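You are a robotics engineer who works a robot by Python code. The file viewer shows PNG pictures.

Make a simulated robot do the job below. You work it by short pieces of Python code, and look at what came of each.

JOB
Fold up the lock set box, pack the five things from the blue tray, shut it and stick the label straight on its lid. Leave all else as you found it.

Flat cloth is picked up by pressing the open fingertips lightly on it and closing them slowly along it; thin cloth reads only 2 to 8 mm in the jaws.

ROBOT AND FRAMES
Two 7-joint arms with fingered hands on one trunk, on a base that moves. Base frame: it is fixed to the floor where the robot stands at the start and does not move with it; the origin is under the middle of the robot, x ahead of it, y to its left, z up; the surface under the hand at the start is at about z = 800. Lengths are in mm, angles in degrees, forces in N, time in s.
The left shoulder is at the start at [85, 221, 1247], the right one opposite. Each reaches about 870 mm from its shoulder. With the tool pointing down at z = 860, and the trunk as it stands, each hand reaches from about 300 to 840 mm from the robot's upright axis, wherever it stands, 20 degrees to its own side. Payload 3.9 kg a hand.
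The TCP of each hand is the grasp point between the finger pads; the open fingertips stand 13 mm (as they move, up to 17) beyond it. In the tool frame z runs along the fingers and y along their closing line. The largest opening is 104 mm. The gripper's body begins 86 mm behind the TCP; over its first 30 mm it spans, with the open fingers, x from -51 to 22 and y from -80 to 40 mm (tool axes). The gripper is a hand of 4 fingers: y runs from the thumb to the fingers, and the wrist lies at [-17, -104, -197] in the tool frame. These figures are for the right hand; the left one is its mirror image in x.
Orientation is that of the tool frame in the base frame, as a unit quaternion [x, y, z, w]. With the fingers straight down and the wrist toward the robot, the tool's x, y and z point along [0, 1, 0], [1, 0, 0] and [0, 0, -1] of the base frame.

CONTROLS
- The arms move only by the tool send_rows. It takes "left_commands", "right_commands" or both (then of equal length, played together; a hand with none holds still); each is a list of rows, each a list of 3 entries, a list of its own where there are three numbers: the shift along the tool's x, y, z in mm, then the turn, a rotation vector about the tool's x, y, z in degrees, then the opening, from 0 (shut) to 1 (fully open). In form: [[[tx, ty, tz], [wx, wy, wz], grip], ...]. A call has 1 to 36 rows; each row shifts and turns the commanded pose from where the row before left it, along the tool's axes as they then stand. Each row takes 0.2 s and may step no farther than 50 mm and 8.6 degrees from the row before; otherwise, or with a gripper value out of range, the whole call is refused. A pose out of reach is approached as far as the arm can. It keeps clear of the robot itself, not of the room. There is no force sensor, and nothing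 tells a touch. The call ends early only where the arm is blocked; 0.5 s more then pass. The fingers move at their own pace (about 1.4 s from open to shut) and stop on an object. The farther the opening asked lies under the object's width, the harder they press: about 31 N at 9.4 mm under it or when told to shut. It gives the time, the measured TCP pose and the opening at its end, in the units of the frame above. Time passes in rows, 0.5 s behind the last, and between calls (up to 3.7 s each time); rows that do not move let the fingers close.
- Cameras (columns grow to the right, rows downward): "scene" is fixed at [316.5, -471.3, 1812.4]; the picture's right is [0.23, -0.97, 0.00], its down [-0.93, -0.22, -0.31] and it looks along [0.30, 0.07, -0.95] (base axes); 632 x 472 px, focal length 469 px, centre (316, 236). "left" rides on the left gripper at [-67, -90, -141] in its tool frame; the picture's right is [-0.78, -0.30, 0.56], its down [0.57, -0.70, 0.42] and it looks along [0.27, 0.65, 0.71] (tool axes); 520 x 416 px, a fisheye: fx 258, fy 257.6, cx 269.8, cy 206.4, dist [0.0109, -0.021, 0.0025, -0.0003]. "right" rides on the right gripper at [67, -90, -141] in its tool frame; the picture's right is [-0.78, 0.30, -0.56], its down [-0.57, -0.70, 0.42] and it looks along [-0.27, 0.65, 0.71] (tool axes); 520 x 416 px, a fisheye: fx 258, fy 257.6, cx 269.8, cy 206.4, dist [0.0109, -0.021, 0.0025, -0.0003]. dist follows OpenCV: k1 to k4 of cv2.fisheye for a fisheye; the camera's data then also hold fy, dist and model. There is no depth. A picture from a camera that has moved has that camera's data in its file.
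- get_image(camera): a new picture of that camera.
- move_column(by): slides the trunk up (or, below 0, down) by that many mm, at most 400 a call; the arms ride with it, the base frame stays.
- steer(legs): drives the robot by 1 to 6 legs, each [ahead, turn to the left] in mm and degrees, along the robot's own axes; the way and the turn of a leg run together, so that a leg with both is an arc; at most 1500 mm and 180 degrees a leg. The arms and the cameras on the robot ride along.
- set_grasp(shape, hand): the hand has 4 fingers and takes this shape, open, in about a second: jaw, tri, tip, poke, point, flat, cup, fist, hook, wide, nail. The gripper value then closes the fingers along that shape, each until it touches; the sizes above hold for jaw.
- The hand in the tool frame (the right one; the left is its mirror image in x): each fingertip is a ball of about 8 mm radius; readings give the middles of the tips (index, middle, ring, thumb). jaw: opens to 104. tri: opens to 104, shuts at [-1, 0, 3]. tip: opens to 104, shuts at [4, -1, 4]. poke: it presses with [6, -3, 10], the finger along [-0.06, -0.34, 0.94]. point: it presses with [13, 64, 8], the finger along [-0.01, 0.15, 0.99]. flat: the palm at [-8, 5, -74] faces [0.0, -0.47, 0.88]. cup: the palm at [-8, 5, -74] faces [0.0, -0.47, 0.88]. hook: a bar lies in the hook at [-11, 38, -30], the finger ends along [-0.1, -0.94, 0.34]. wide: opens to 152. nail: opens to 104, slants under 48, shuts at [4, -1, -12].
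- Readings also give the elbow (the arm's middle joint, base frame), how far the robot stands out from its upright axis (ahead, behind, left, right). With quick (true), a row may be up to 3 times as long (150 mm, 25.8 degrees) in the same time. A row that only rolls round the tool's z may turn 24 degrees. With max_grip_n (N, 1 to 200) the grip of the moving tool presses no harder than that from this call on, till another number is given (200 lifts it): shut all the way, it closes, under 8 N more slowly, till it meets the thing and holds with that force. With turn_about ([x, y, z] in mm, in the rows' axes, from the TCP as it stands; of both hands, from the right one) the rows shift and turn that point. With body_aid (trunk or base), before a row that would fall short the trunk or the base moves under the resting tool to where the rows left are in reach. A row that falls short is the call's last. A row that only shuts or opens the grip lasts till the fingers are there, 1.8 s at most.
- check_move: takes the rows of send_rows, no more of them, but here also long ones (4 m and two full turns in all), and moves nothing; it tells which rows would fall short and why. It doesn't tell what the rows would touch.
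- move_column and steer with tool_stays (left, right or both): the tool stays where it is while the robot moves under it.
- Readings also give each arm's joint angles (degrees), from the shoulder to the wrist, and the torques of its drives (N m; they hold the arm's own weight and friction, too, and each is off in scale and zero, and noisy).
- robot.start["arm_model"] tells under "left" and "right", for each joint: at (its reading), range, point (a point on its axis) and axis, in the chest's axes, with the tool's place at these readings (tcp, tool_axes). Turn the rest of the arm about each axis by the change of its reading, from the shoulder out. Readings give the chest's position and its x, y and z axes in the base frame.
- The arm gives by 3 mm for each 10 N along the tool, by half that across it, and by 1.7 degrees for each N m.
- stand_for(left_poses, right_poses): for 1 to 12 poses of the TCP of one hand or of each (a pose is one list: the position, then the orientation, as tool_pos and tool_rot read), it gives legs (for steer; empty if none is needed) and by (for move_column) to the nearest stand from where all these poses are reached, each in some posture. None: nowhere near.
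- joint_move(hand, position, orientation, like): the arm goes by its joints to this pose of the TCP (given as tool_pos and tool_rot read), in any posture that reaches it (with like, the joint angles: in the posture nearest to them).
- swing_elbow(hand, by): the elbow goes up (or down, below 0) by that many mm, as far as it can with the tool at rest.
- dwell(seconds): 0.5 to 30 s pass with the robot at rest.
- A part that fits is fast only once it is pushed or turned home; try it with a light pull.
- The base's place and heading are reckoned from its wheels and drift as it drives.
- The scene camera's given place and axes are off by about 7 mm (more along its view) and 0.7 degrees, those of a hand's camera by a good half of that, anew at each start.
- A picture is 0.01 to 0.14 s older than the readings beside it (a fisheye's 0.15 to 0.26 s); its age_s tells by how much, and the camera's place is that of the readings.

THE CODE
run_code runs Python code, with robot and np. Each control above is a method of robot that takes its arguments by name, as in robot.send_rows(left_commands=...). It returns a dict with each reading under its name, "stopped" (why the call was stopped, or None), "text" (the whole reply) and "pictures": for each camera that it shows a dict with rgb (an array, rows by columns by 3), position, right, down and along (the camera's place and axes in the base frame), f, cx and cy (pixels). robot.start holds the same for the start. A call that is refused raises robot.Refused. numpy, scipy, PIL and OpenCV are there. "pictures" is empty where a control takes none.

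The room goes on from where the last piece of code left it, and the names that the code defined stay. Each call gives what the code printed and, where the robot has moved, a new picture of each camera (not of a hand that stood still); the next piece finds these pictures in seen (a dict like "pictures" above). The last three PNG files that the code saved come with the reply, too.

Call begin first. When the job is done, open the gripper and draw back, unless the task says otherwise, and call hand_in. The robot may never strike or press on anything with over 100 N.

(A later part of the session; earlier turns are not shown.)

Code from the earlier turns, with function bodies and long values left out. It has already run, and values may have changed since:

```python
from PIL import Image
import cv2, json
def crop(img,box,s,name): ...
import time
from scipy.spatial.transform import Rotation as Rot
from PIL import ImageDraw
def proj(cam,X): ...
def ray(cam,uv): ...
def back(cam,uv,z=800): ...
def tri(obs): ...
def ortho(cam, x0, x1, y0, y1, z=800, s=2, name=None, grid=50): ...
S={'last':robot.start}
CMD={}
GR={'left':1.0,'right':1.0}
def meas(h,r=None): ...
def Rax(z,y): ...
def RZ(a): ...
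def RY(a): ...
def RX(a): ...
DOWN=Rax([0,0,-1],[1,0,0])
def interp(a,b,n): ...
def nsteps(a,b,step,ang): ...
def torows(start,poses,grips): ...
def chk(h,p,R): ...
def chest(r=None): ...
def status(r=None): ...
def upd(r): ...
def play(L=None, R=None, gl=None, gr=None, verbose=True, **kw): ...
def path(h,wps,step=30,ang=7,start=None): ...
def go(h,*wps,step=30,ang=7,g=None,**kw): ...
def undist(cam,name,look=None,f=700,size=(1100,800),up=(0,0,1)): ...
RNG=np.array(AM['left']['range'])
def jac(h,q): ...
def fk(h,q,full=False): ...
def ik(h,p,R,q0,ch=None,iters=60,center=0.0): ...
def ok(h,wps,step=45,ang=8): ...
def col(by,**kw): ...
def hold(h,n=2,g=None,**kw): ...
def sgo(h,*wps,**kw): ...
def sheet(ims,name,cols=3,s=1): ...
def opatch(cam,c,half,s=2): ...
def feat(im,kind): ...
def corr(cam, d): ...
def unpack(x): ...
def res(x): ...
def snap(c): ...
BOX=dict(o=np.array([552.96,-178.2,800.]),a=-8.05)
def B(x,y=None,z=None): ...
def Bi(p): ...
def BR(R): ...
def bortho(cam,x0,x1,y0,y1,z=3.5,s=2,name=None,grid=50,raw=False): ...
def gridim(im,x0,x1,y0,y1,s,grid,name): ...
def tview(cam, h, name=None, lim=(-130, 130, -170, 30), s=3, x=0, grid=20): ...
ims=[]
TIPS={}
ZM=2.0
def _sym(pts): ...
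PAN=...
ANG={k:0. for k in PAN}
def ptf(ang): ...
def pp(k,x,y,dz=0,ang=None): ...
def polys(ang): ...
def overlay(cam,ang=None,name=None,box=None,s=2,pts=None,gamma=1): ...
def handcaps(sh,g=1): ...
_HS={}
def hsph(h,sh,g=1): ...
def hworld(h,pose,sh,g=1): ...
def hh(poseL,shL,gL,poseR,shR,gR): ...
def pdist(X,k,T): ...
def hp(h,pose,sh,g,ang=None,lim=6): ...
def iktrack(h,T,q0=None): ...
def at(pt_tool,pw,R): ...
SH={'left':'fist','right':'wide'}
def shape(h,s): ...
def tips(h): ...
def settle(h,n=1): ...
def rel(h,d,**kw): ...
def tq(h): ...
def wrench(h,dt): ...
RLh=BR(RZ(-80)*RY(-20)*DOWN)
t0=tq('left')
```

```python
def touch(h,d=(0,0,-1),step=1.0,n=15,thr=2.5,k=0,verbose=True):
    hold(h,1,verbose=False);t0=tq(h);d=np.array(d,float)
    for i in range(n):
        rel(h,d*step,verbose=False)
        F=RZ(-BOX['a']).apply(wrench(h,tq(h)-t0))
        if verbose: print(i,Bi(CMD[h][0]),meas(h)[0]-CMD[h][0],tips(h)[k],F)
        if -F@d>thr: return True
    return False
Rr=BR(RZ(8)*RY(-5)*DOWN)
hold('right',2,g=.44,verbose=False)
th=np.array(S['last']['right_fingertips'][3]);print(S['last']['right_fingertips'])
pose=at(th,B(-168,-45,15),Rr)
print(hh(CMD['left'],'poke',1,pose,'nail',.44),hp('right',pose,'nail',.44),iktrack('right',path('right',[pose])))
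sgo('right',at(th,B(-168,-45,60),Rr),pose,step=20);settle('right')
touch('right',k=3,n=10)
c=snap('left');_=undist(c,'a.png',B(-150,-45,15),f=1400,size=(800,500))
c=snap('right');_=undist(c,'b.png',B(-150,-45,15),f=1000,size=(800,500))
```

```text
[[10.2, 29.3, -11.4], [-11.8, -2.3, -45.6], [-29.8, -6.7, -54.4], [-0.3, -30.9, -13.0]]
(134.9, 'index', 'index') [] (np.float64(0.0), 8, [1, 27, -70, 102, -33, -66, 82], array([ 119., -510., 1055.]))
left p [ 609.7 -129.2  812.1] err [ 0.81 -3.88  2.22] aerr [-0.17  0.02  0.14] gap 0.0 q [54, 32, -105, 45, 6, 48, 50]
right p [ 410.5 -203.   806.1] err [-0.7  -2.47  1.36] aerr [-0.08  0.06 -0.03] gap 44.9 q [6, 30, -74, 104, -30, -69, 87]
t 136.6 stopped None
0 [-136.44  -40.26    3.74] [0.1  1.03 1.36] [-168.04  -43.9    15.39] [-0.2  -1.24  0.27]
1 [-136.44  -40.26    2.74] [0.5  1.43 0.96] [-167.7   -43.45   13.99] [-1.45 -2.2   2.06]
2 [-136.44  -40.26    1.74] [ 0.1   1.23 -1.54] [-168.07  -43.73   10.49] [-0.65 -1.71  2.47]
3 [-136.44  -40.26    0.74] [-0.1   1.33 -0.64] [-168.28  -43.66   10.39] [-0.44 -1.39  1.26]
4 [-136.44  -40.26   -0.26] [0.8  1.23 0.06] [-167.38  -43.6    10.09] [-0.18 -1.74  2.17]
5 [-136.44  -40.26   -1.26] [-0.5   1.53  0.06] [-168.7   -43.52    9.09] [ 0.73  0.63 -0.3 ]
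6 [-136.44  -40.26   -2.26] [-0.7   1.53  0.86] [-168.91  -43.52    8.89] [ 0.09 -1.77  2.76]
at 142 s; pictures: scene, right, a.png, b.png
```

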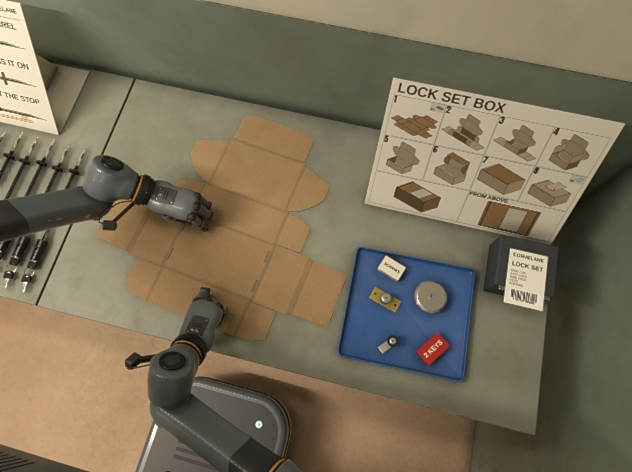

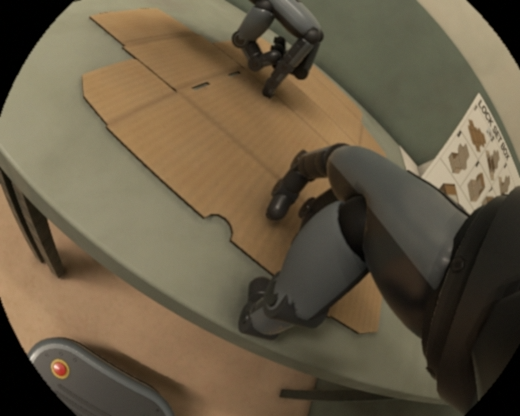

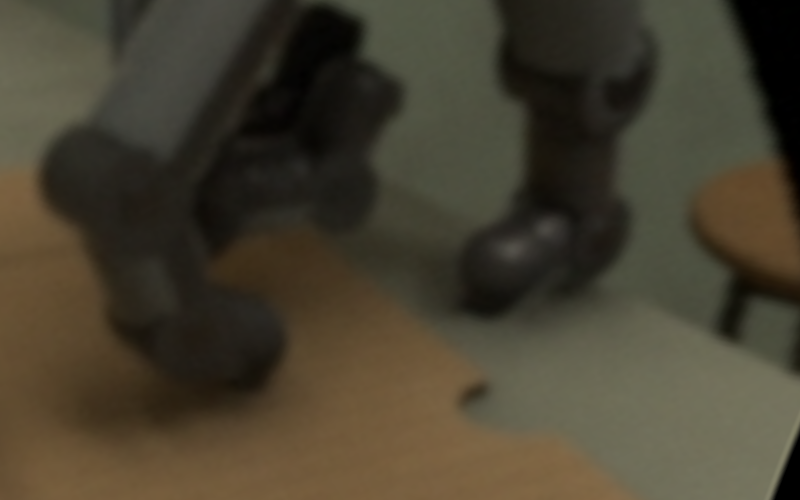

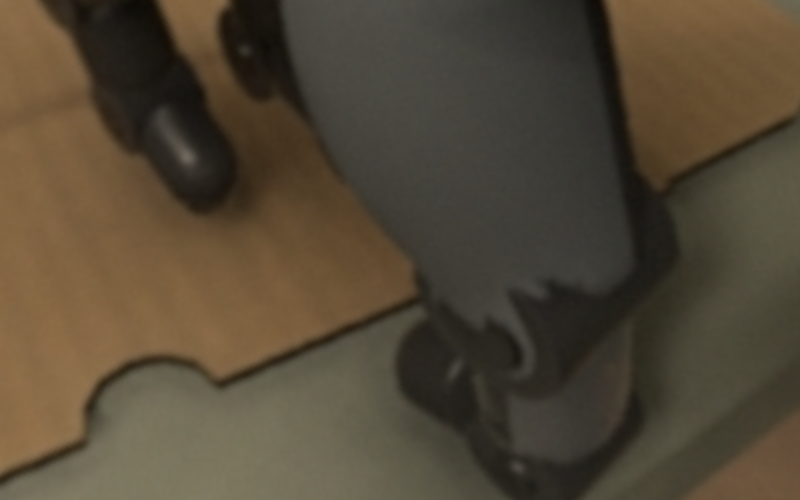

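```python
t0=np.mean([ (hold('right',1,verbose=False),tq('right'))[1] for i in range(3)],0)
def rep(h,k):
    print(Bi(CMD[h][0]),'e',RZ(-BOX['a']).apply(meas(h)[0]-CMD[h][0]),'tip',tips(h)[k],S['last'][h+'_fingertips'][k],'F',RZ(-BOX['a']).apply(wrench(h,tq(h)-t0)))
for i in range(2):
    rel('right',[0,0,-1],verbose=False);rep('right',3)
ims=[]
for i in range(6):
    rel('right',[3,0,0],verbose=False);rep('right',3)
    if i>=2: ims.append(undist(snap('left'),None,B(-150,-45,15),f=1400,size=(500,300))['rgb']);ims.append(undist(snap('right'),None,B(-150,-35,10),f=1000,size=(500,300))['rgb'])
sheet(ims,'a.png',2)
```

```text
[-136.44  -40.26   -3.26] e [-0.88  1.93  1.56] tip [-169.7   -42.95    9.11] [0.0, -31.7, -13.5] F [0.44 0.18 1.23]
[-136.44  -40.26   -4.26] e [-1.26  1.77  2.56] tip [-169.18  -41.81    8.44] [1.2, -30.7, -12.7] F [-1.08  0.32  4.28]
[-133.44  -40.26   -4.26] e [-2.23  3.87  1.36] tip [-168.19  -39.84    7.51] [1.1, -31.7, -13.1] F [-5.76 -2.05  8.47]
[-130.44  -40.26   -4.26] e [-1.23  3.43  2.76] tip [-164.17  -40.27    8.96] [1.1, -31.7, -13.1] F [-5.29 -0.82  7.42]
[-127.44  -40.26   -4.26] e [-3.82  3.39  2.36] tip [-163.75  -40.4     8.56] [1.1, -31.7, -13.1] F [-6.42 -2.59  7.89]
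[-124.44  -40.26   -4.26] e [-2.28  2.72  2.26] tip [-158.05  -41.22    9.35] [0.7, -30.5, -13.9] F [-6.04 -1.57  7.73]
[-121.44  -40.26   -4.26] e [-3.18  2.81  2.36] tip [-156.81  -41.27    8.12] [0.7, -31.5, -12.6] F [-7.5  -1.    8.86]
[-118.44  -40.26   -4.26] e [-4.8   3.11  2.46] tip [-156.53  -42.13    8.72] [-0.3, -32.7, -13.2] F [-8.51 -1.42  7.71]
at 148 s; pictures: scene, right, a.png
```

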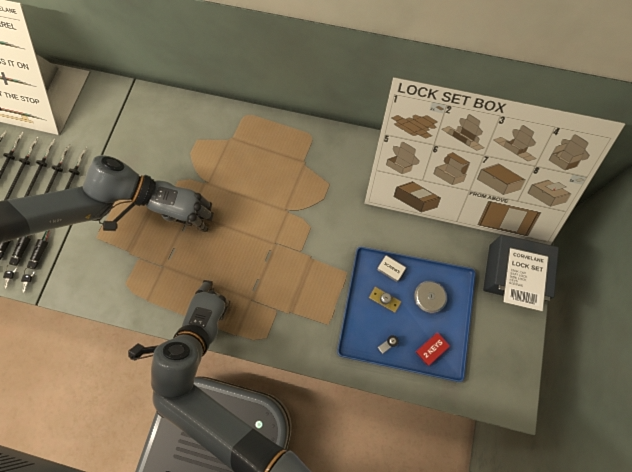

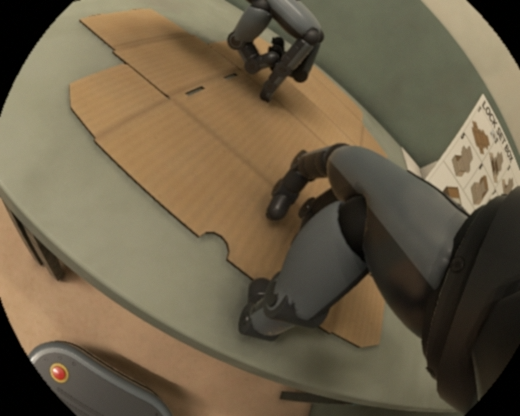

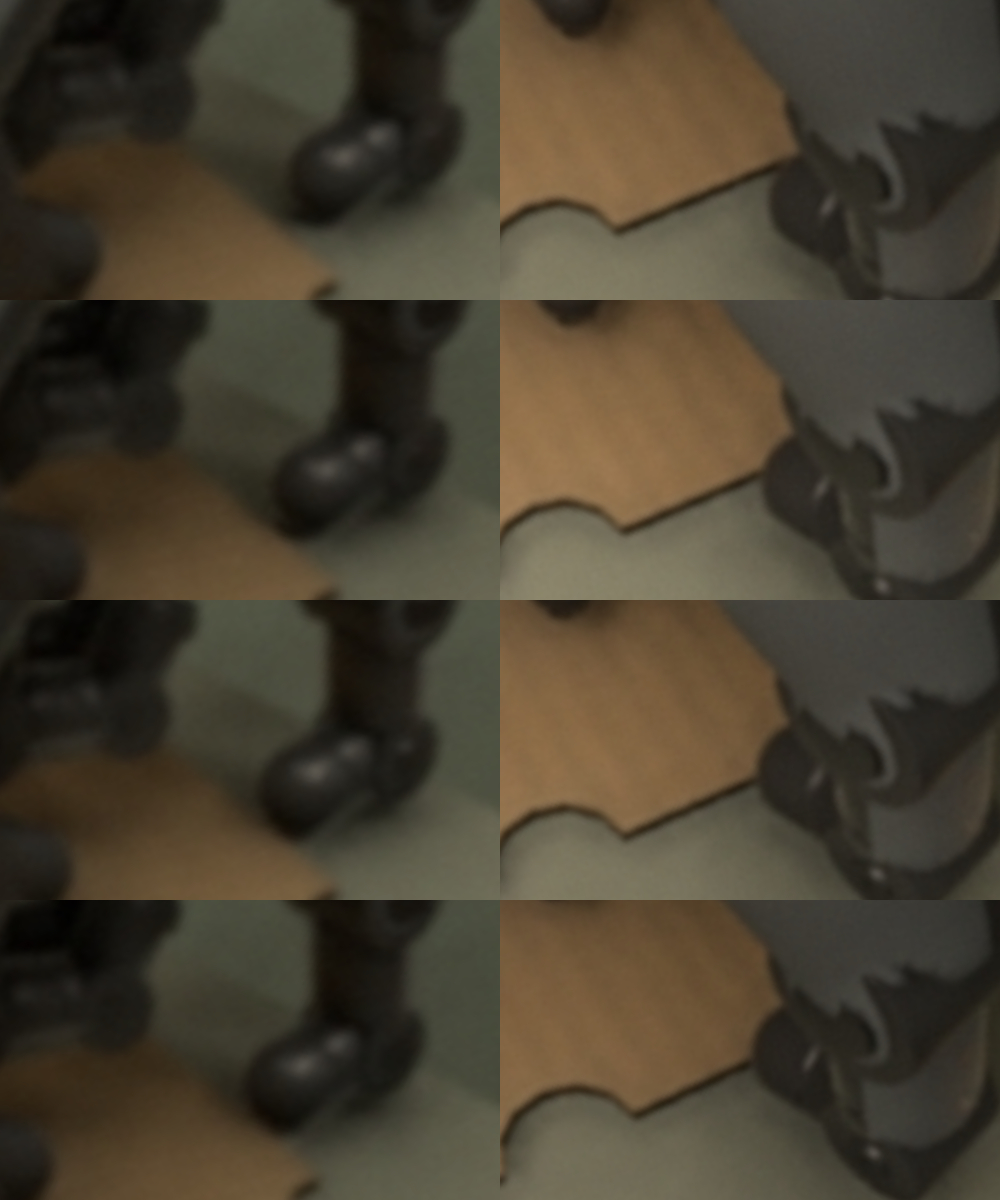

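```python
ims=[]
for d in ([0,0,2],[0,0,2],[1,0,3],[1,0,3]):
    rel('right',d,verbose=False);rep('right',3)
    ims.append(undist(snap('left'),None,B(-150,-45,15),f=1400,size=(500,300))['rgb']);ims.append(undist(snap('right'),None,B(-150,-35,10),f=1000,size=(500,300))['rgb'])
sheet(ims,'a.png',2)
overlay(snap('scene'),None,'b.png',box=(80,100,370,360),s=3)
```

```text
[-118.44  -40.26   -2.26] e [-4.34  2.67  0.76] tip [-155.21  -41.32    8.56] [0.8, -31.7, -12.7] F [-6.98 -0.03  4.1 ]
[-118.44  -40.26   -0.26] e [-2.23  2.76 -0.34] tip [-153.63  -41.89    9.86] [0.2, -32.3, -13.1] F [-3.57  1.02 -2.45]
[-117.44  -40.26    2.74] e [-2.71  1.22 -1.34] tip [-151.9   -44.19   11.41] [-0.7, -31.2, -12.7] F [-4.45 -0.81 -2.29]
[-116.44  -40.26    5.74] e [-1.35  2.36 -0.84] tip [-148.11  -42.61   16.44] [-0.5, -29.6, -14.1] F [-2.33 -0.01 -1.89]
at 150 s; pictures: scene, right, a.png, b.png
```

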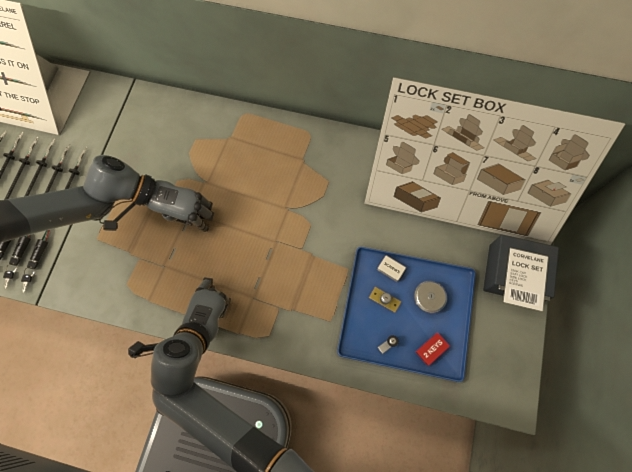

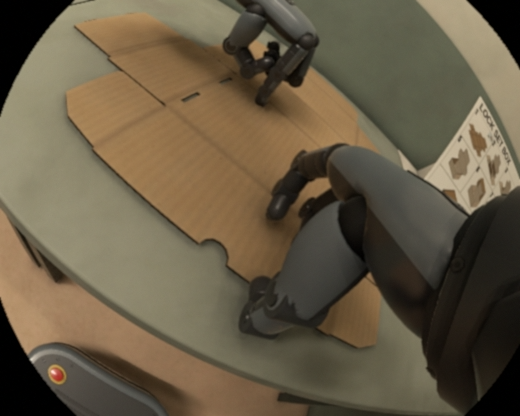

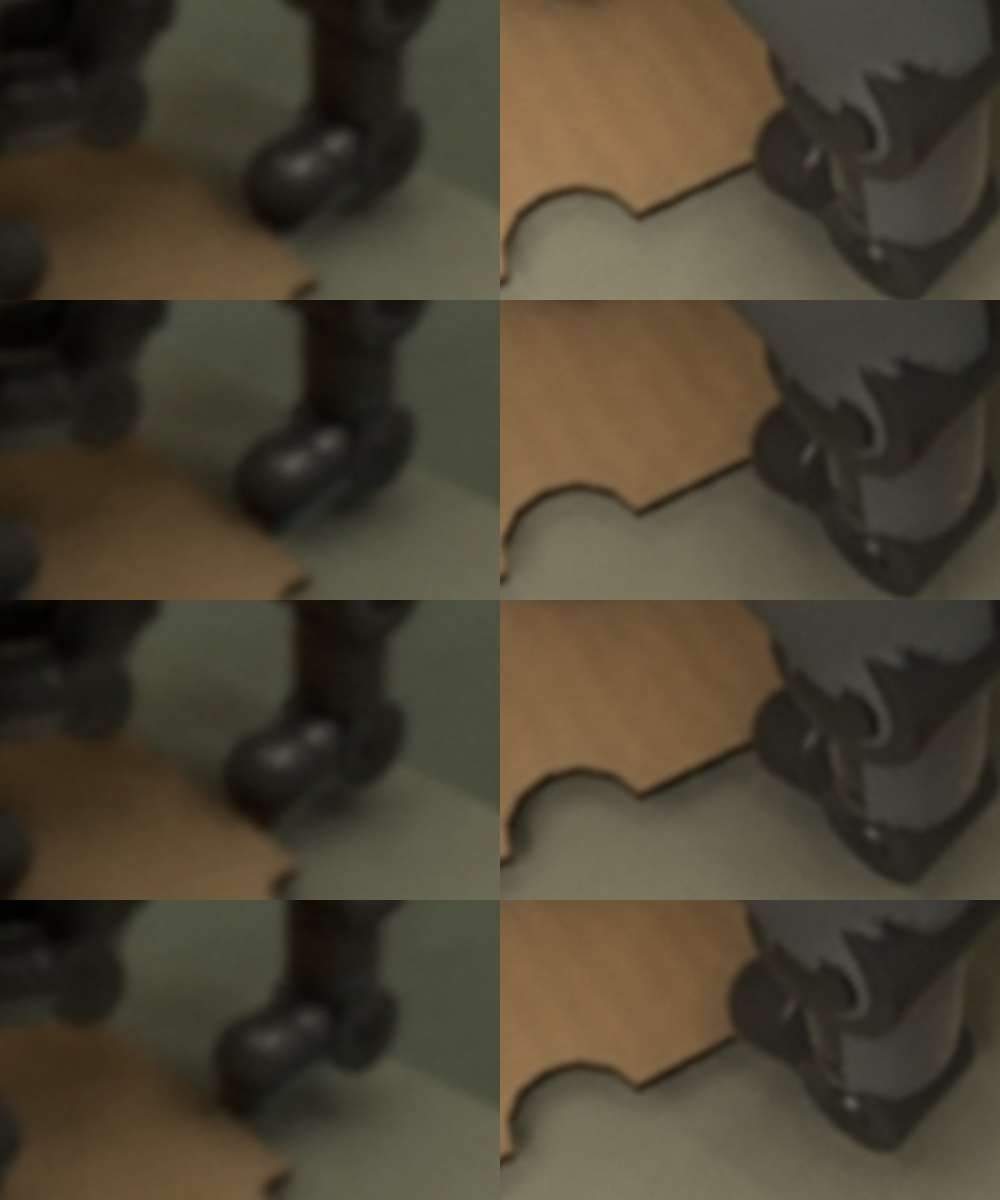

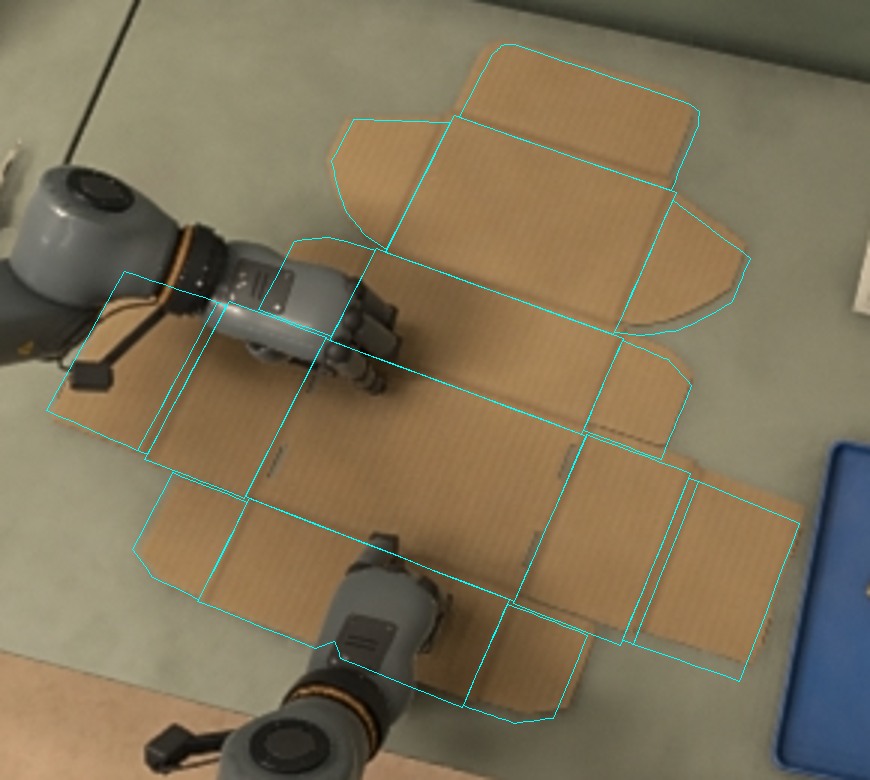

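```python
from scipy.ndimage import map_coordinates
from scipy.optimize import minimize
def robsph():
    Xs=[];rs=[];c0,A=chest()
    for h in ('left','right'):
        X,r,n=hworld(h,meas(h),SH[h],GR[h]);Xs.append(X);rs.append(r)
        pts=fk(h,S['last'][h+'_joint angles'],True)[2]@A.T+c0
        for a,b,rad in ((pts[1],pts[3],60),(pts[3],pts[5],48)):
            Xs.append(np.linspace(a,b,16));rs.append(np.full(16,rad))
    return np.concatenate(Xs),np.concatenate(rs)
def views(names=('scene','left','right')):
    V=[snap(n) for n in names];sp=robsph()
    for v in V: v['sph']=sp
    return V
def esamples(step=7):
    out=[]
    for k,(par,hp_,ax,poly) in PAN.items():
        poly=np.array(poly,float)
        for i in range(len(poly)):
            a,b=poly[i],poly[(i+1)%len(poly)];L=np.linalg.norm(b-a);n=max(1,int(L/step))
            for j in range(n): out.append((k,np.r_[a+(b-a)*(j+.5)/n,ZM],np.r_[(b-a)/L,0]))
    for sx in(-35,35):
        for sy in (-104.5,-99.5,99.5,104.5):
            for dx in(-10,-5,0,5,10): out.append(('base',np.array([sx+dx,sy,3.]),np.array([1.,0,0])))
    return out
ES=esamples();EK=np.array([e[0] for e in ES]);EP=np.array([e[1] for e in ES]);ED=np.array([e[2] for e in ES])
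def eworld(ang,box):
    T=ptf(ang);X=np.zeros_like(EP);Dv=np.zeros_like(EP)
    for k in PAN:
        m=EK==k;X[m]=EP[m]@T[k][0].T+T[k][1];Dv[m]=ED[m]@T[k][0].T
    Rz=RZ(box['a']).as_matrix();return X@Rz.T+box['o'],Dv@Rz.T,X,T
def visible(cam,ang,box):
    X,Dv,Xb,T=eworld(ang,box);c=cam['position'];d=X-c;L=np.linalg.norm(d,axis=1);u=d/L[:,None]
    uv=proj(cam,X);H,W=cam['rgb'].shape[:2]
    vis=(uv[:,0]>6)&(uv[:,0]<W-6)&(uv[:,1]>6)&(uv[:,1]<H-6)
    if cam.get('model'): vis&=np.hypot(uv[:,0]-270,uv[:,1]-206)<268
    Sx,Sr=cam['sph'];v=Sx-c;dist=np.linalg.norm(v,axis=1);keep=dist>Sr+22
    v=v[keep];rr=Sr[keep];t=u@v.T;d2=(v**2).sum(1)[None]-t**2
    vis&=~((t>0)&(t<L[:,None]+5)&(d2<(rr[None]+3+t*0.012)**2)).any(1)
    cb=RZ(-box['a']).apply(c-box['o'])
    for k in PAN:
        R,t_=T[k];a=(cb-t_)@R;b=(Xb-t_)@R;s_=(ZM-a[2])/(b[:,2]-a[2]+1e-9)
        m=(s_>0)&(s_<1)&((1-s_)*L>5)
        if m.any():
            Q=cb+(Xb[m]-cb)*s_[m,None];vis[np.where(m)[0][pdist(Q,k,T)<-1.0]]=False
    return vis
def grads(cam,sig):
    key=('g',sig)
    if key not in cam:
        im=cam['rgb'].astype(np.float32)+6
        ch=[np.log(im[...,0]),6*(im[...,0]-im[...,1])/(im[...,0]+im[...,1])]
        G=[]
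        for c in ch:
            c=cv2.GaussianBlur(c,(0,0),sig);G+=[cv2.Sobel(c,cv2.CV_32F,1,0)/8*sig,cv2.Sobel(c,cv2.CV_32F,0,1)/8*sig]
        cam[key]=np.stack(G,-1)
    return cam[key]
def escore(V,vis,ang,box,sig):
    X,Dv,_,_=eworld(ang,box);tot=0
    for cam,m in zip(V,vis):
        if m.sum()==0: continue
        uv=proj(cam,X[m]);t=proj(cam,X[m]+Dv[m])-uv;ln=np.linalg.norm(t,axis=1);t/=ln[:,None]+1e-9
        G=grads(cam,sig);g=np.stack([map_coordinates(G[...,i],[uv[:,1],uv[:,0]],order=1) for i in range(4)],1)
        gn=np.hypot(-t[:,1]*g[:,0]+t[:,0]*g[:,1],-t[:,1]*g[:,2]+t[:,0]*g[:,3])
        tot+=(np.tanh(gn/0.09)).sum()
    return tot
def fit(V,keys=(),pose=True,sigs=(4,2,1.2),apply=True,verbose=True):
    ang=dict(ANG);box=dict(o=BOX['o'].copy(),a=BOX['a']);keys=list(keys)
    for sig in sigs:
        vis=[visible(c,ang,box) for c in V]
        def un(x):
            a=dict(ang);b=dict(box)
            for k,v in zip(keys,x): a[k]=ang[k]+v
            if pose: b['o']=box['o']+[x[-3],x[-2],0];b['a']=box['a']+x[-1]*.4
            return a,b
        n=len(keys)+3*pose;x=np.zeros(n);f=lambda x:escore(V,vis,*un(x),sig);best=f(x);st=sig*1.0
        while st>sig*.1:
            imp=False
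            for i in range(n):
                for sg in(1,-1):
                    y=x.copy();y[i]+=sg*st;v=f(y)
                    if v>best+1e-6: best=v;x=y;imp=True;break
            if not imp: st/=2
        ang,box=un(x)
    if verbose: print('fit',box['o'],round(box['a'],2),{k:round(float(ang[k]),1) for k in keys},'score',round(best/sum(v.sum() for v in vis),2))
    if apply: ANG.update(ang);BOX.update(box)
    return ang,box
def scan(V,k,lo,hi,step=2,sig=1.5):
    out=[]
    for a in np.arange(lo,hi+.1,step):
        ang=dict(ANG);ang[k]=a;vis=[visible(c,ang,BOX)&(EK==k) for c in V];n=sum(v.sum() for v in vis)
        out.append((escore(V,vis,ang,BOX,sig)/(n+15),a))
    out.sort(reverse=True);ANG[k]=float(out[0][1]);print('scan',k,[(round(s_,2),int(a)) for s_,a in out[:4]])
def show(V,name='a.png',ov=True,ctr=(0,0,40),wid=420,size=(640,560)):
    ims=[]
    for c in V:
        d=np.linalg.norm(c['position']-B(ctr));f=size[0]/wid*d
        if c['name']!='scene': f=min(max(f,260),700)
        up=RZ(BOX['a']).apply([1,0,0]) if c['name']=='scene' else (0,0,1)
        u=undist(c,None,B(ctr),f=f,size=size,up=up);im=Image.fromarray((255*(u['rgb']/255.)**.8).astype(np.uint8));dr=ImageDraw.Draw(im)
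        S['u'+c['name']]=u
        if ov:
            m=visible(c,ANG,BOX);X=eworld(ANG,BOX)[0][m];X=X[(X-u['position'])@u['along']>10]
            for q in proj(u,X): dr.ellipse([q[0]-.8,q[1]-.8,q[0]+.8,q[1]+.8],fill=(0,255,255))
        ims.append(im)
    sheet(ims,name,len(ims))
V=views();t_=time.time();fit(V,['f']);print(time.time()-t_)
show(V,ctr=(-70,0,0),size=(520,460));print(tips('right'),tips('left')[0])
```

```text
fit [ 557.28 -185.12  800.  ] -6.05 {'f': 1.9} score 0.46
0.8755991458892822
[[ -97.91  -15.89   18.71]
 [-129.83  -41.26   50.17]
 [-133.07  -59.67   58.62]
 [-155.39  -32.66   16.44]] [40.75 57.53  9.05]
at 150 s; pictures: a.png
```

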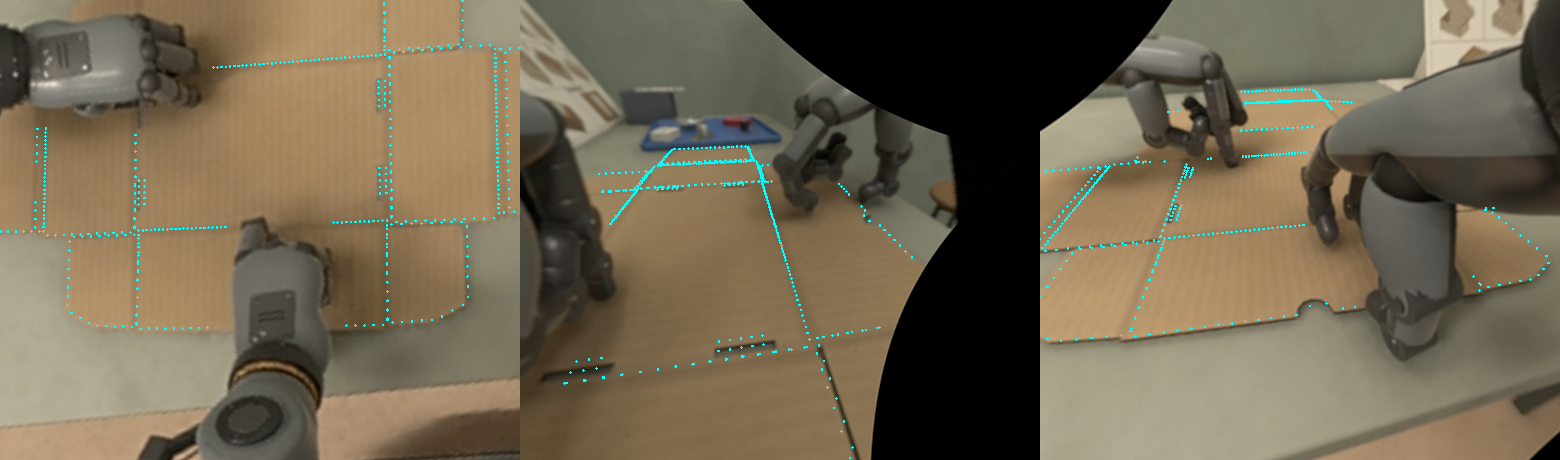

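```python
edge=lambda a:np.array([-66.7-81.8*np.cos(np.radians(a)),0,2+81.8*np.sin(np.radians(a))])
p0=CMD['right'][0].copy();Rz=RZ(BOX['a'])
T=[(p0+Rz.apply(edge(a)-edge(4.5)+[.5,0,-1]),CMD['right'][1]) for a in np.arange(7,41,3)]
play(R=T);rep('right',3)
V=views();scan(V,'f',0,60);fit(V,['f','efl','efr']);show(V,ctr=(-70,0,20),size=(520,460))
```

```text
left p [ 610.6 -127.7  811.9] err [ 1.71 -2.38  2.02] aerr [-0.28 -0.08  0.27] gap 0.0 q [54, 32, -105, 45, 6, 48, 50]
right p [ 449.6 -203.9  849.7] err [-0.68  1.47 -1.2 ] aerr [-0.16  0.14 -0.04] gap 44.1 q [10, 30, -71, 109, -23, -73, 81]
t 153.3 stopped None
[-104.27  -31.42   50.9 ] e [-0.83  1.39 -1.2 ] tip [-136.46  -33.67   59.76] [-0.4, -30.6, -12.7] F [-3.37  0.29 -2.18]
scan f [(np.float64(0.45), 2), (np.float64(0.43), 4), (np.float64(0.42), 0), (np.float64(0.33), 6)]
fit [ 557.18 -185.07  800.  ] -5.99 {'f': 1.8, 'efl': 7.5, 'efr': -0.8} score 0.47
at 153 s; pictures: scene, right, a.png
```

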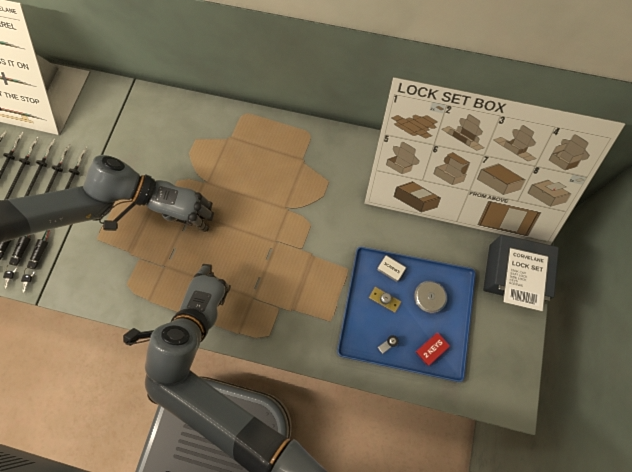

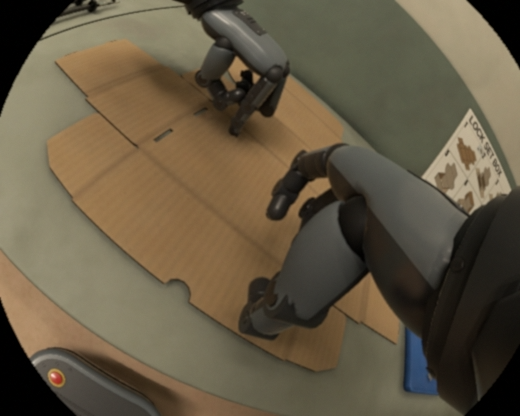

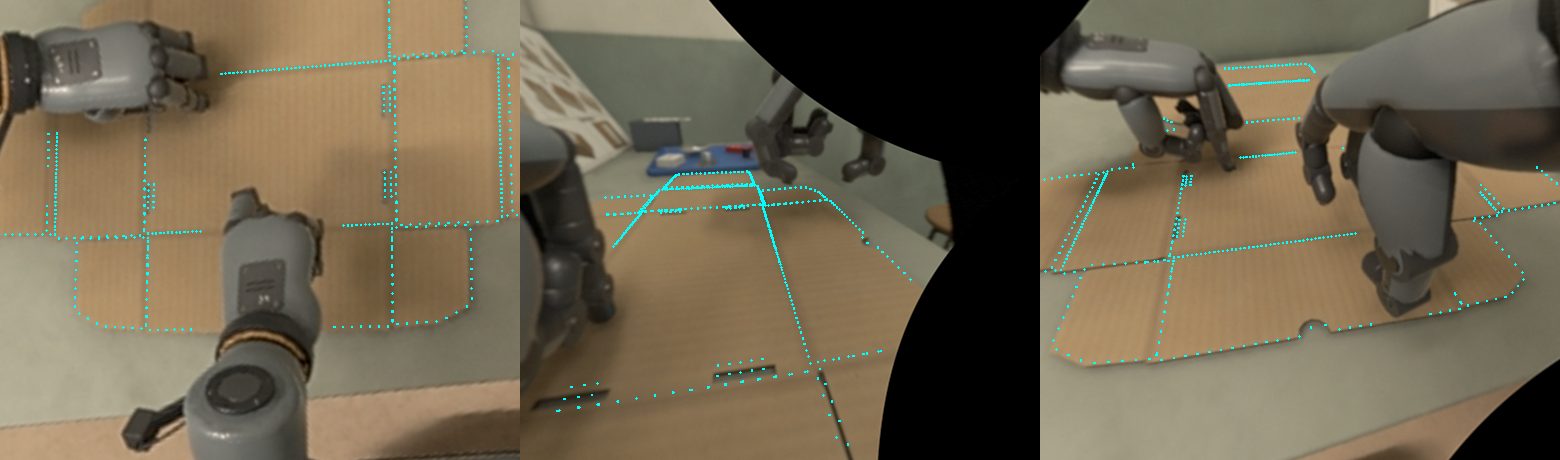

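```python
ANG.update(efl=0,efr=0)
Rr=BR(RZ(6)*RY(-7)*DOWN)
th=np.array([0,-31.3,-13.2])
pose=at(th,B(-166,52,15),Rr)
print(hh(CMD['left'],'poke',1,pose,'nail',.44),hp('right',pose,'nail',.44),iktrack('right',path('right',[pose])))
sgo('right',at(th,B(-166,52,50),Rr),pose,step=20);settle('right')
hold('right',1,verbose=False);t0=tq('right')
go('right',at(th,B(-166,52,9),Rr),step=2,verbose=False);rep('right',3)
for i in range(2):
    rel('right',[0,0,-.8],verbose=False);rep('right',3)
ims=[]
for i in range(4):
    rel('right',[3.5,0,0],verbose=False);rep('right',3)
    ims.append(undist(snap('right'),None,B(-150,62,10),f=1000,size=(500,300))['rgb'])
sheet(ims,'a.png',2)
```

```text
(104.6, 'thumb', 'index') [] (np.float64(0.0), 37, [10, 14, -76, 90, -32, -71, 87], array([ 166., -445., 1041.]))
left p [ 610.5 -127.7  811.9] err [ 1.61 -2.38  2.02] aerr [-0.28 -0.08  0.27] gap 0.0 q [54, 32, -105, 45, 6, 48, 50]
right p [ 430.1 -114.1  804.2] err [-0.09  1.93 -1.51] aerr [-0.23 -0.05 -0.19] gap 44.1 q [12, 14, -78, 90, -31, -72, 89]
t 155.1 stopped None
[-133.5    55.42   -0.29] e [ 1.44  0.78 -0.51] tip [-163.79   52.56    8.05] [-0.4, -30.6, -12.7] F [-0.68 -1.01  0.99]
[-133.5    55.42   -1.09] e [1.33 0.87 0.49] tip [-163.9    52.65    8.25] [-0.4, -30.6, -12.7] F [-1.39 -1.21  1.52]
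[-133.5    55.42   -1.89] e [1.17 0.45 0.89] tip [-164.07   52.25    7.8 ] [-0.4, -30.6, -12.7] F [-1.39 -1.04  3.21]
[-130.     55.42   -1.89] e [ 1.2  -0.59  1.69] tip [-162.75   52.17    9.39] [0.8, -32.6, -13.7] F [-2.25 -1.6   3.01]
[-126.5    55.42   -1.89] e [-0.97  0.16  1.69] tip [-159.37   52.02    9.94] [-0.3, -30.6, -14.0] F [-4.74 -3.12  4.13]
[-123.     55.42   -1.89] e [-2.08  0.41  1.89] tip [-159.15   52.22    7.4 ] [-0.1, -33.1, -11.5] F [-6.5  -2.67  3.58]
[-119.5    55.42   -1.89] e [-2.18  0.56  1.59] tip [-155.44   53.77    8.36] [1.2, -32.5, -12.7] F [-7.37 -1.73  2.52]
at 160 s; pictures: scene, right, a.png
```

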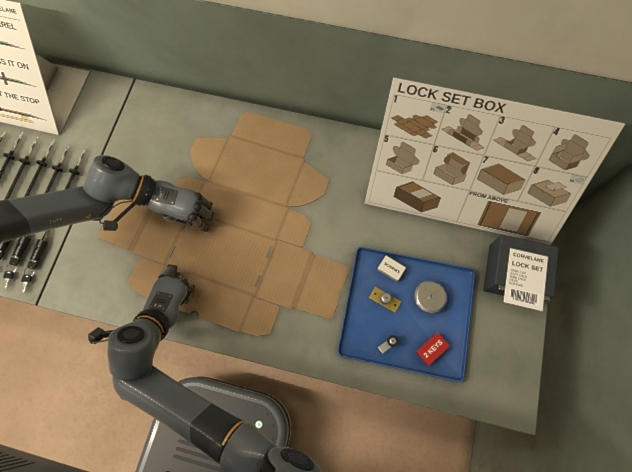

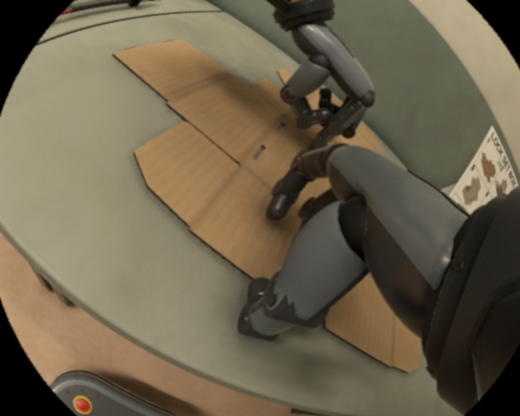

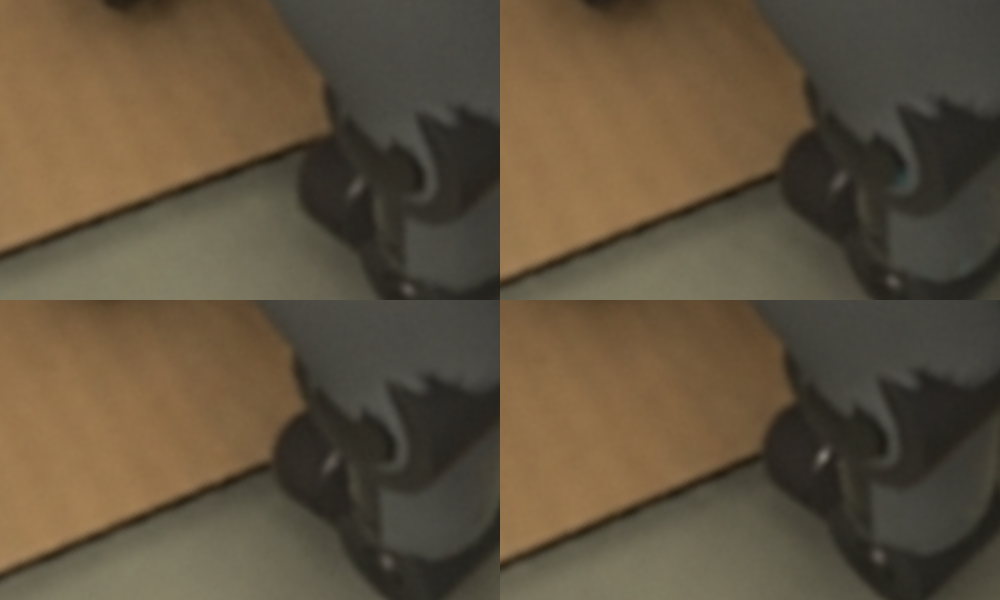

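```python
p0=CMD['right'][0].copy();Rz=RZ(BOX['a']);ims=[]
def arcp(a): 
    u=np.array([np.cos(np.radians(a)),0,-np.sin(np.radians(a))])
    return (p0+Rz.apply(edge(a)-edge(1)+u*min(3,a*.15)),CMD['right'][1])
for seg in ([2,3.5,5,6.5],[8,10,12,14],[16,18,20,22],[25,28,31]):
    play(R=[arcp(a) for a in seg],verbose=False);rep('right',3)
    ims.append(undist(snap('right'),None,B(edge(seg[-1])+[0,75,0]),f=700,size=(500,300))['rgb'])
sheet(ims,'a.png',2)
V=views();scan(V,'f',0,60);fit(V,['f']);show(V,'b.png',ctr=(-70,0,20),size=(520,460))
```

```text
[-118.02   55.42    5.83] e [-2.73 -0.65  0.57] tip [-154.09   50.89   13.59] [-0.5, -32.4, -11.3] F [-5.55 -0.59  0.3 ]
[-115.05   55.42   15.97] e [ 0.41 -0.51  1.23] tip [-146.8    52.16   26.26] [0.5, -30.9, -13.0] F [-1.9  -1.07  0.35]
[-110.78   55.42   26.2 ] e [-0.61  0.14  0.1 ] tip [-143.53   52.77   35.4 ] [0.5, -30.9, -13.0] F [-3.68 -1.71  0.94]
[-105.26   55.42   37.27] e [-0.36 -0.16  2.53] tip [-137.78   52.46   48.86] [0.5, -30.9, -13.0] F [-2.   -0.14  0.27]
scan f [(np.float64(0.32), 6), (np.float64(0.31), 4), (np.float64(0.31), 8), (np.float64(0.29), 2)]
fit [ 564.63 -183.57  800.  ] -5.39 {'f': -1.0} score 0.45
at 165 s; pictures: scene, right, a.png, b.png
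```

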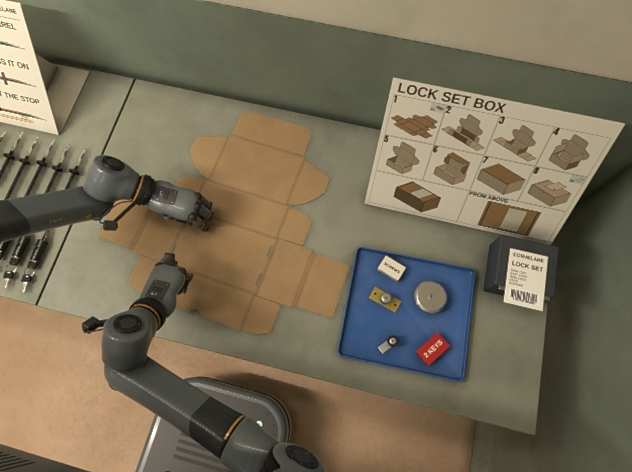

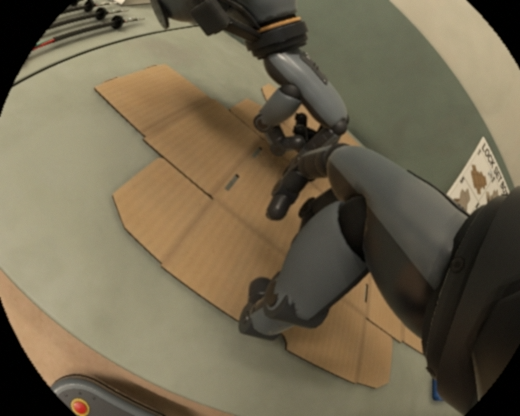

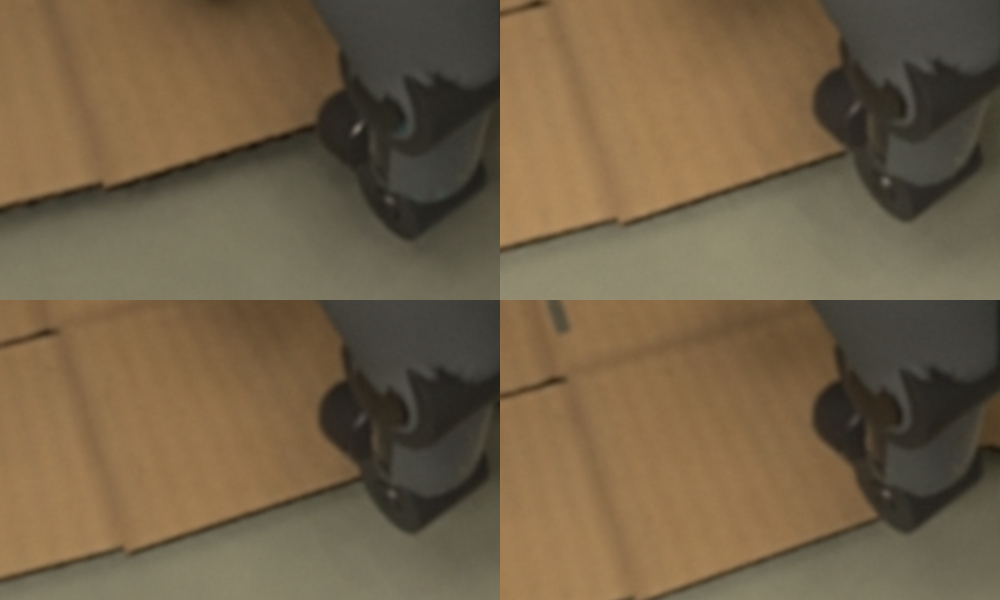

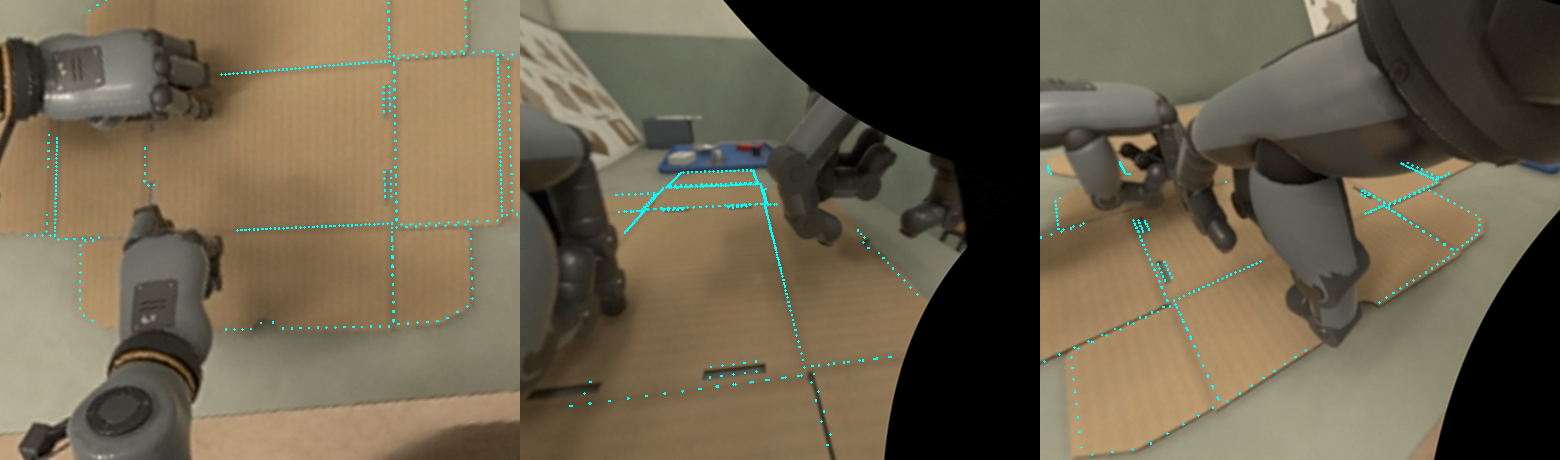

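```python
ANG['f']=0
print(tips('left')[0],meas('left')[0]-CMD['left'][0])
sgo('right',B(-120,-40,120),step=25,verbose=False);shape('right','poke')
c=S['scene'];print([back(c,uv,800) for uv in [(60,309),(150,328),(330,374),(500,423)]])
PK={'left':np.array([-7,0,3.]),'right':np.array([7,0,3.])}
RRh=BR(RZ(70)*RY(-20)*DOWN)
pose=at(PK['right'],B(35,-75,20),RRh)
print(hh(CMD['left'],'poke',1,pose,'poke',1))
sgo('right',at(PK['right'],B(35,-75,80),RRh),pose,step=25,ang=6);settle('right')
V=views();fit(V,[]);
print(tips('right')[0],S['last']['right_fingertips'][0])
ortho(V[0],300,460,-450,100,s=2,name='a.png',grid=20)
```

```text
[34.11 55.11  9.05] [ 1.61 -2.18  2.02]
[array([359.04, 118.51, 800.  ]), array([364.86, -84.66, 800.  ]), array([ 360.56, -477.  ,  800.  ]), array([ 346.47, -825.09,  800.  ])]
(103.1, 'middle', 'middle')
left p [ 610.5 -127.5  811.9] err [ 1.61 -2.18  2.02] aerr [-0.28 -0.08  0.27] gap 0.0 q [54, 32, -105, 45, 6, 48, 50]
right p [ 597.4 -266.6  822.5] err [-0.91 -1.14 -0.32] aerr [-0.03  0.11  0.18] gap 0.0 q [49, 47, -96, 75, 21, 19, 39]
t 171.5 stopped None
fit [ 566.08 -180.97  800.  ] -5.89 {} score 0.43
[ 31.36 -88.7   20.48] [5.9, -12.8, -2.9]
at 172 s; pictures: scene, right, a.png
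```

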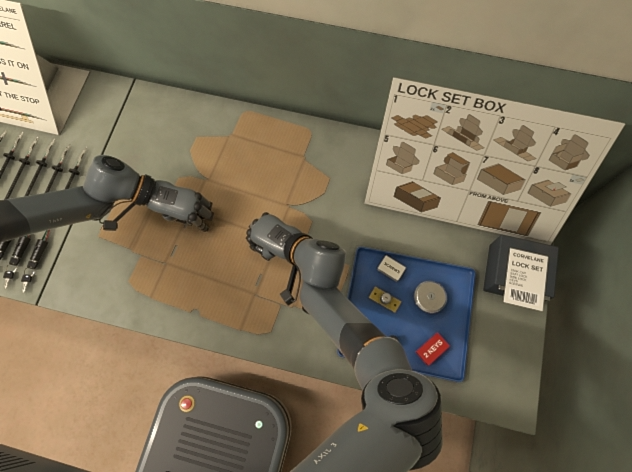

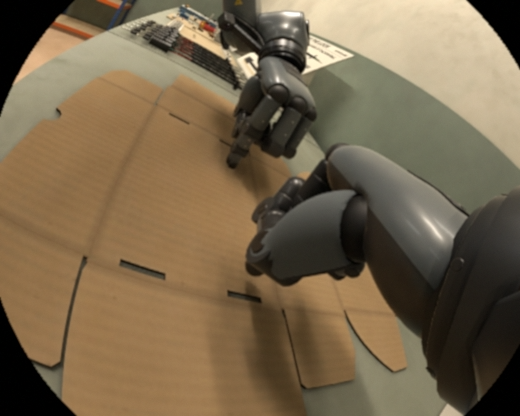

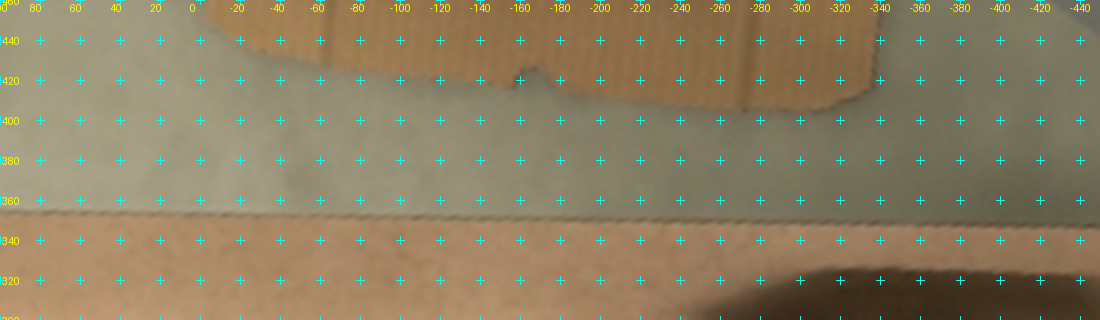

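```python
def go2(wl,wr,step=30,ang=7,gl=None,gr=None,**kw):
    a={'left':CMD['left'],'right':CMD['right']};L=[];R_=[]
    for u,v in zip(wl,wr):
        b={}
        for h,w in (('left',u),('right',v)):
            b[h]=a[h] if w is None else ((np.array(w[0],float),w[1]) if isinstance(w,tuple) and isinstance(w[1],Rot) else (np.array(w,float),a[h][1]))
        n=max(nsteps(a[h],b[h],step,ang) for h in a)
        L+=interp(a['left'],b['left'],n);R_+=interp(a['right'],b['right'],n);a=b
    return play(L=L,R=R_,gl=gl,gr=gr,**kw)
def rel2(dl,dr,**kw):
    Rz=RZ(BOX['a']);return go2([CMD['left'][0]+Rz.apply(dl)],[CMD['right'][0]+Rz.apply(dr)],**kw)
rel2([0,0,40],[0,0,30],step=15,verbose=False);rel2([0,60,0],[0,-60,0],verbose=False)
for h in CMD: shape(h,'jaw');shape(h,'point')
PT={'left':np.array([-13,63,0.]),'right':np.array([13,63,0.])}
RLh=BR(RZ(-65)*RY(-12)*DOWN);RRh=BR(RZ(65)*RY(-12)*DOWN)
pl=at(PT['left'],B(40,70,20),RLh);pr=at(PT['right'],B(40,-70,20),RRh)
print(hh(pl,'point',1,pr,'point',1),hp('left',pl,'point',1,lim=20))
go2([pl],[pr],step=15);settle('left');settle('right')
print(tips('left'),tips('right'),S['last']['left_fingertips'][0],S['last']['right_fingertips'][0])
```

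```text
(124.0, 'index', 'index') ['index-base:8', 'thumb-sl:20', 'index-table:12']
left p [605.4 -55.3 805.4] err [ 0.24 -2.34 -1.5 ] aerr [-0.07 -0.21 -0.11] gap 0.1 q [51, 48, -100, 67, 4, 26, 55]
right p [ 581.3 -313.7  808.8] err [3.1  0.56 1.9 ] aerr [-0.09  0.01 -0.01] gap 0.2 q [48, 53, -97, 82, 19, 9, 42]
t 180.7 stopped None
[[ 39.31  69.72  19.69]
 [ 28.17 151.99  59.68]
 [ 43.   163.97  64.27]
 [ 18.84 101.03  38.11]] [[  37.11  -72.3    14.86]
 [  25.08 -151.62   58.79]
 [  41.35 -163.48   63.71]
 [  16.07 -100.68   37.69]] [-13.1, 62.5, -0.1] [12.4, 59.1, 2.7]
at 182 s; pictures: scene, right, left
```

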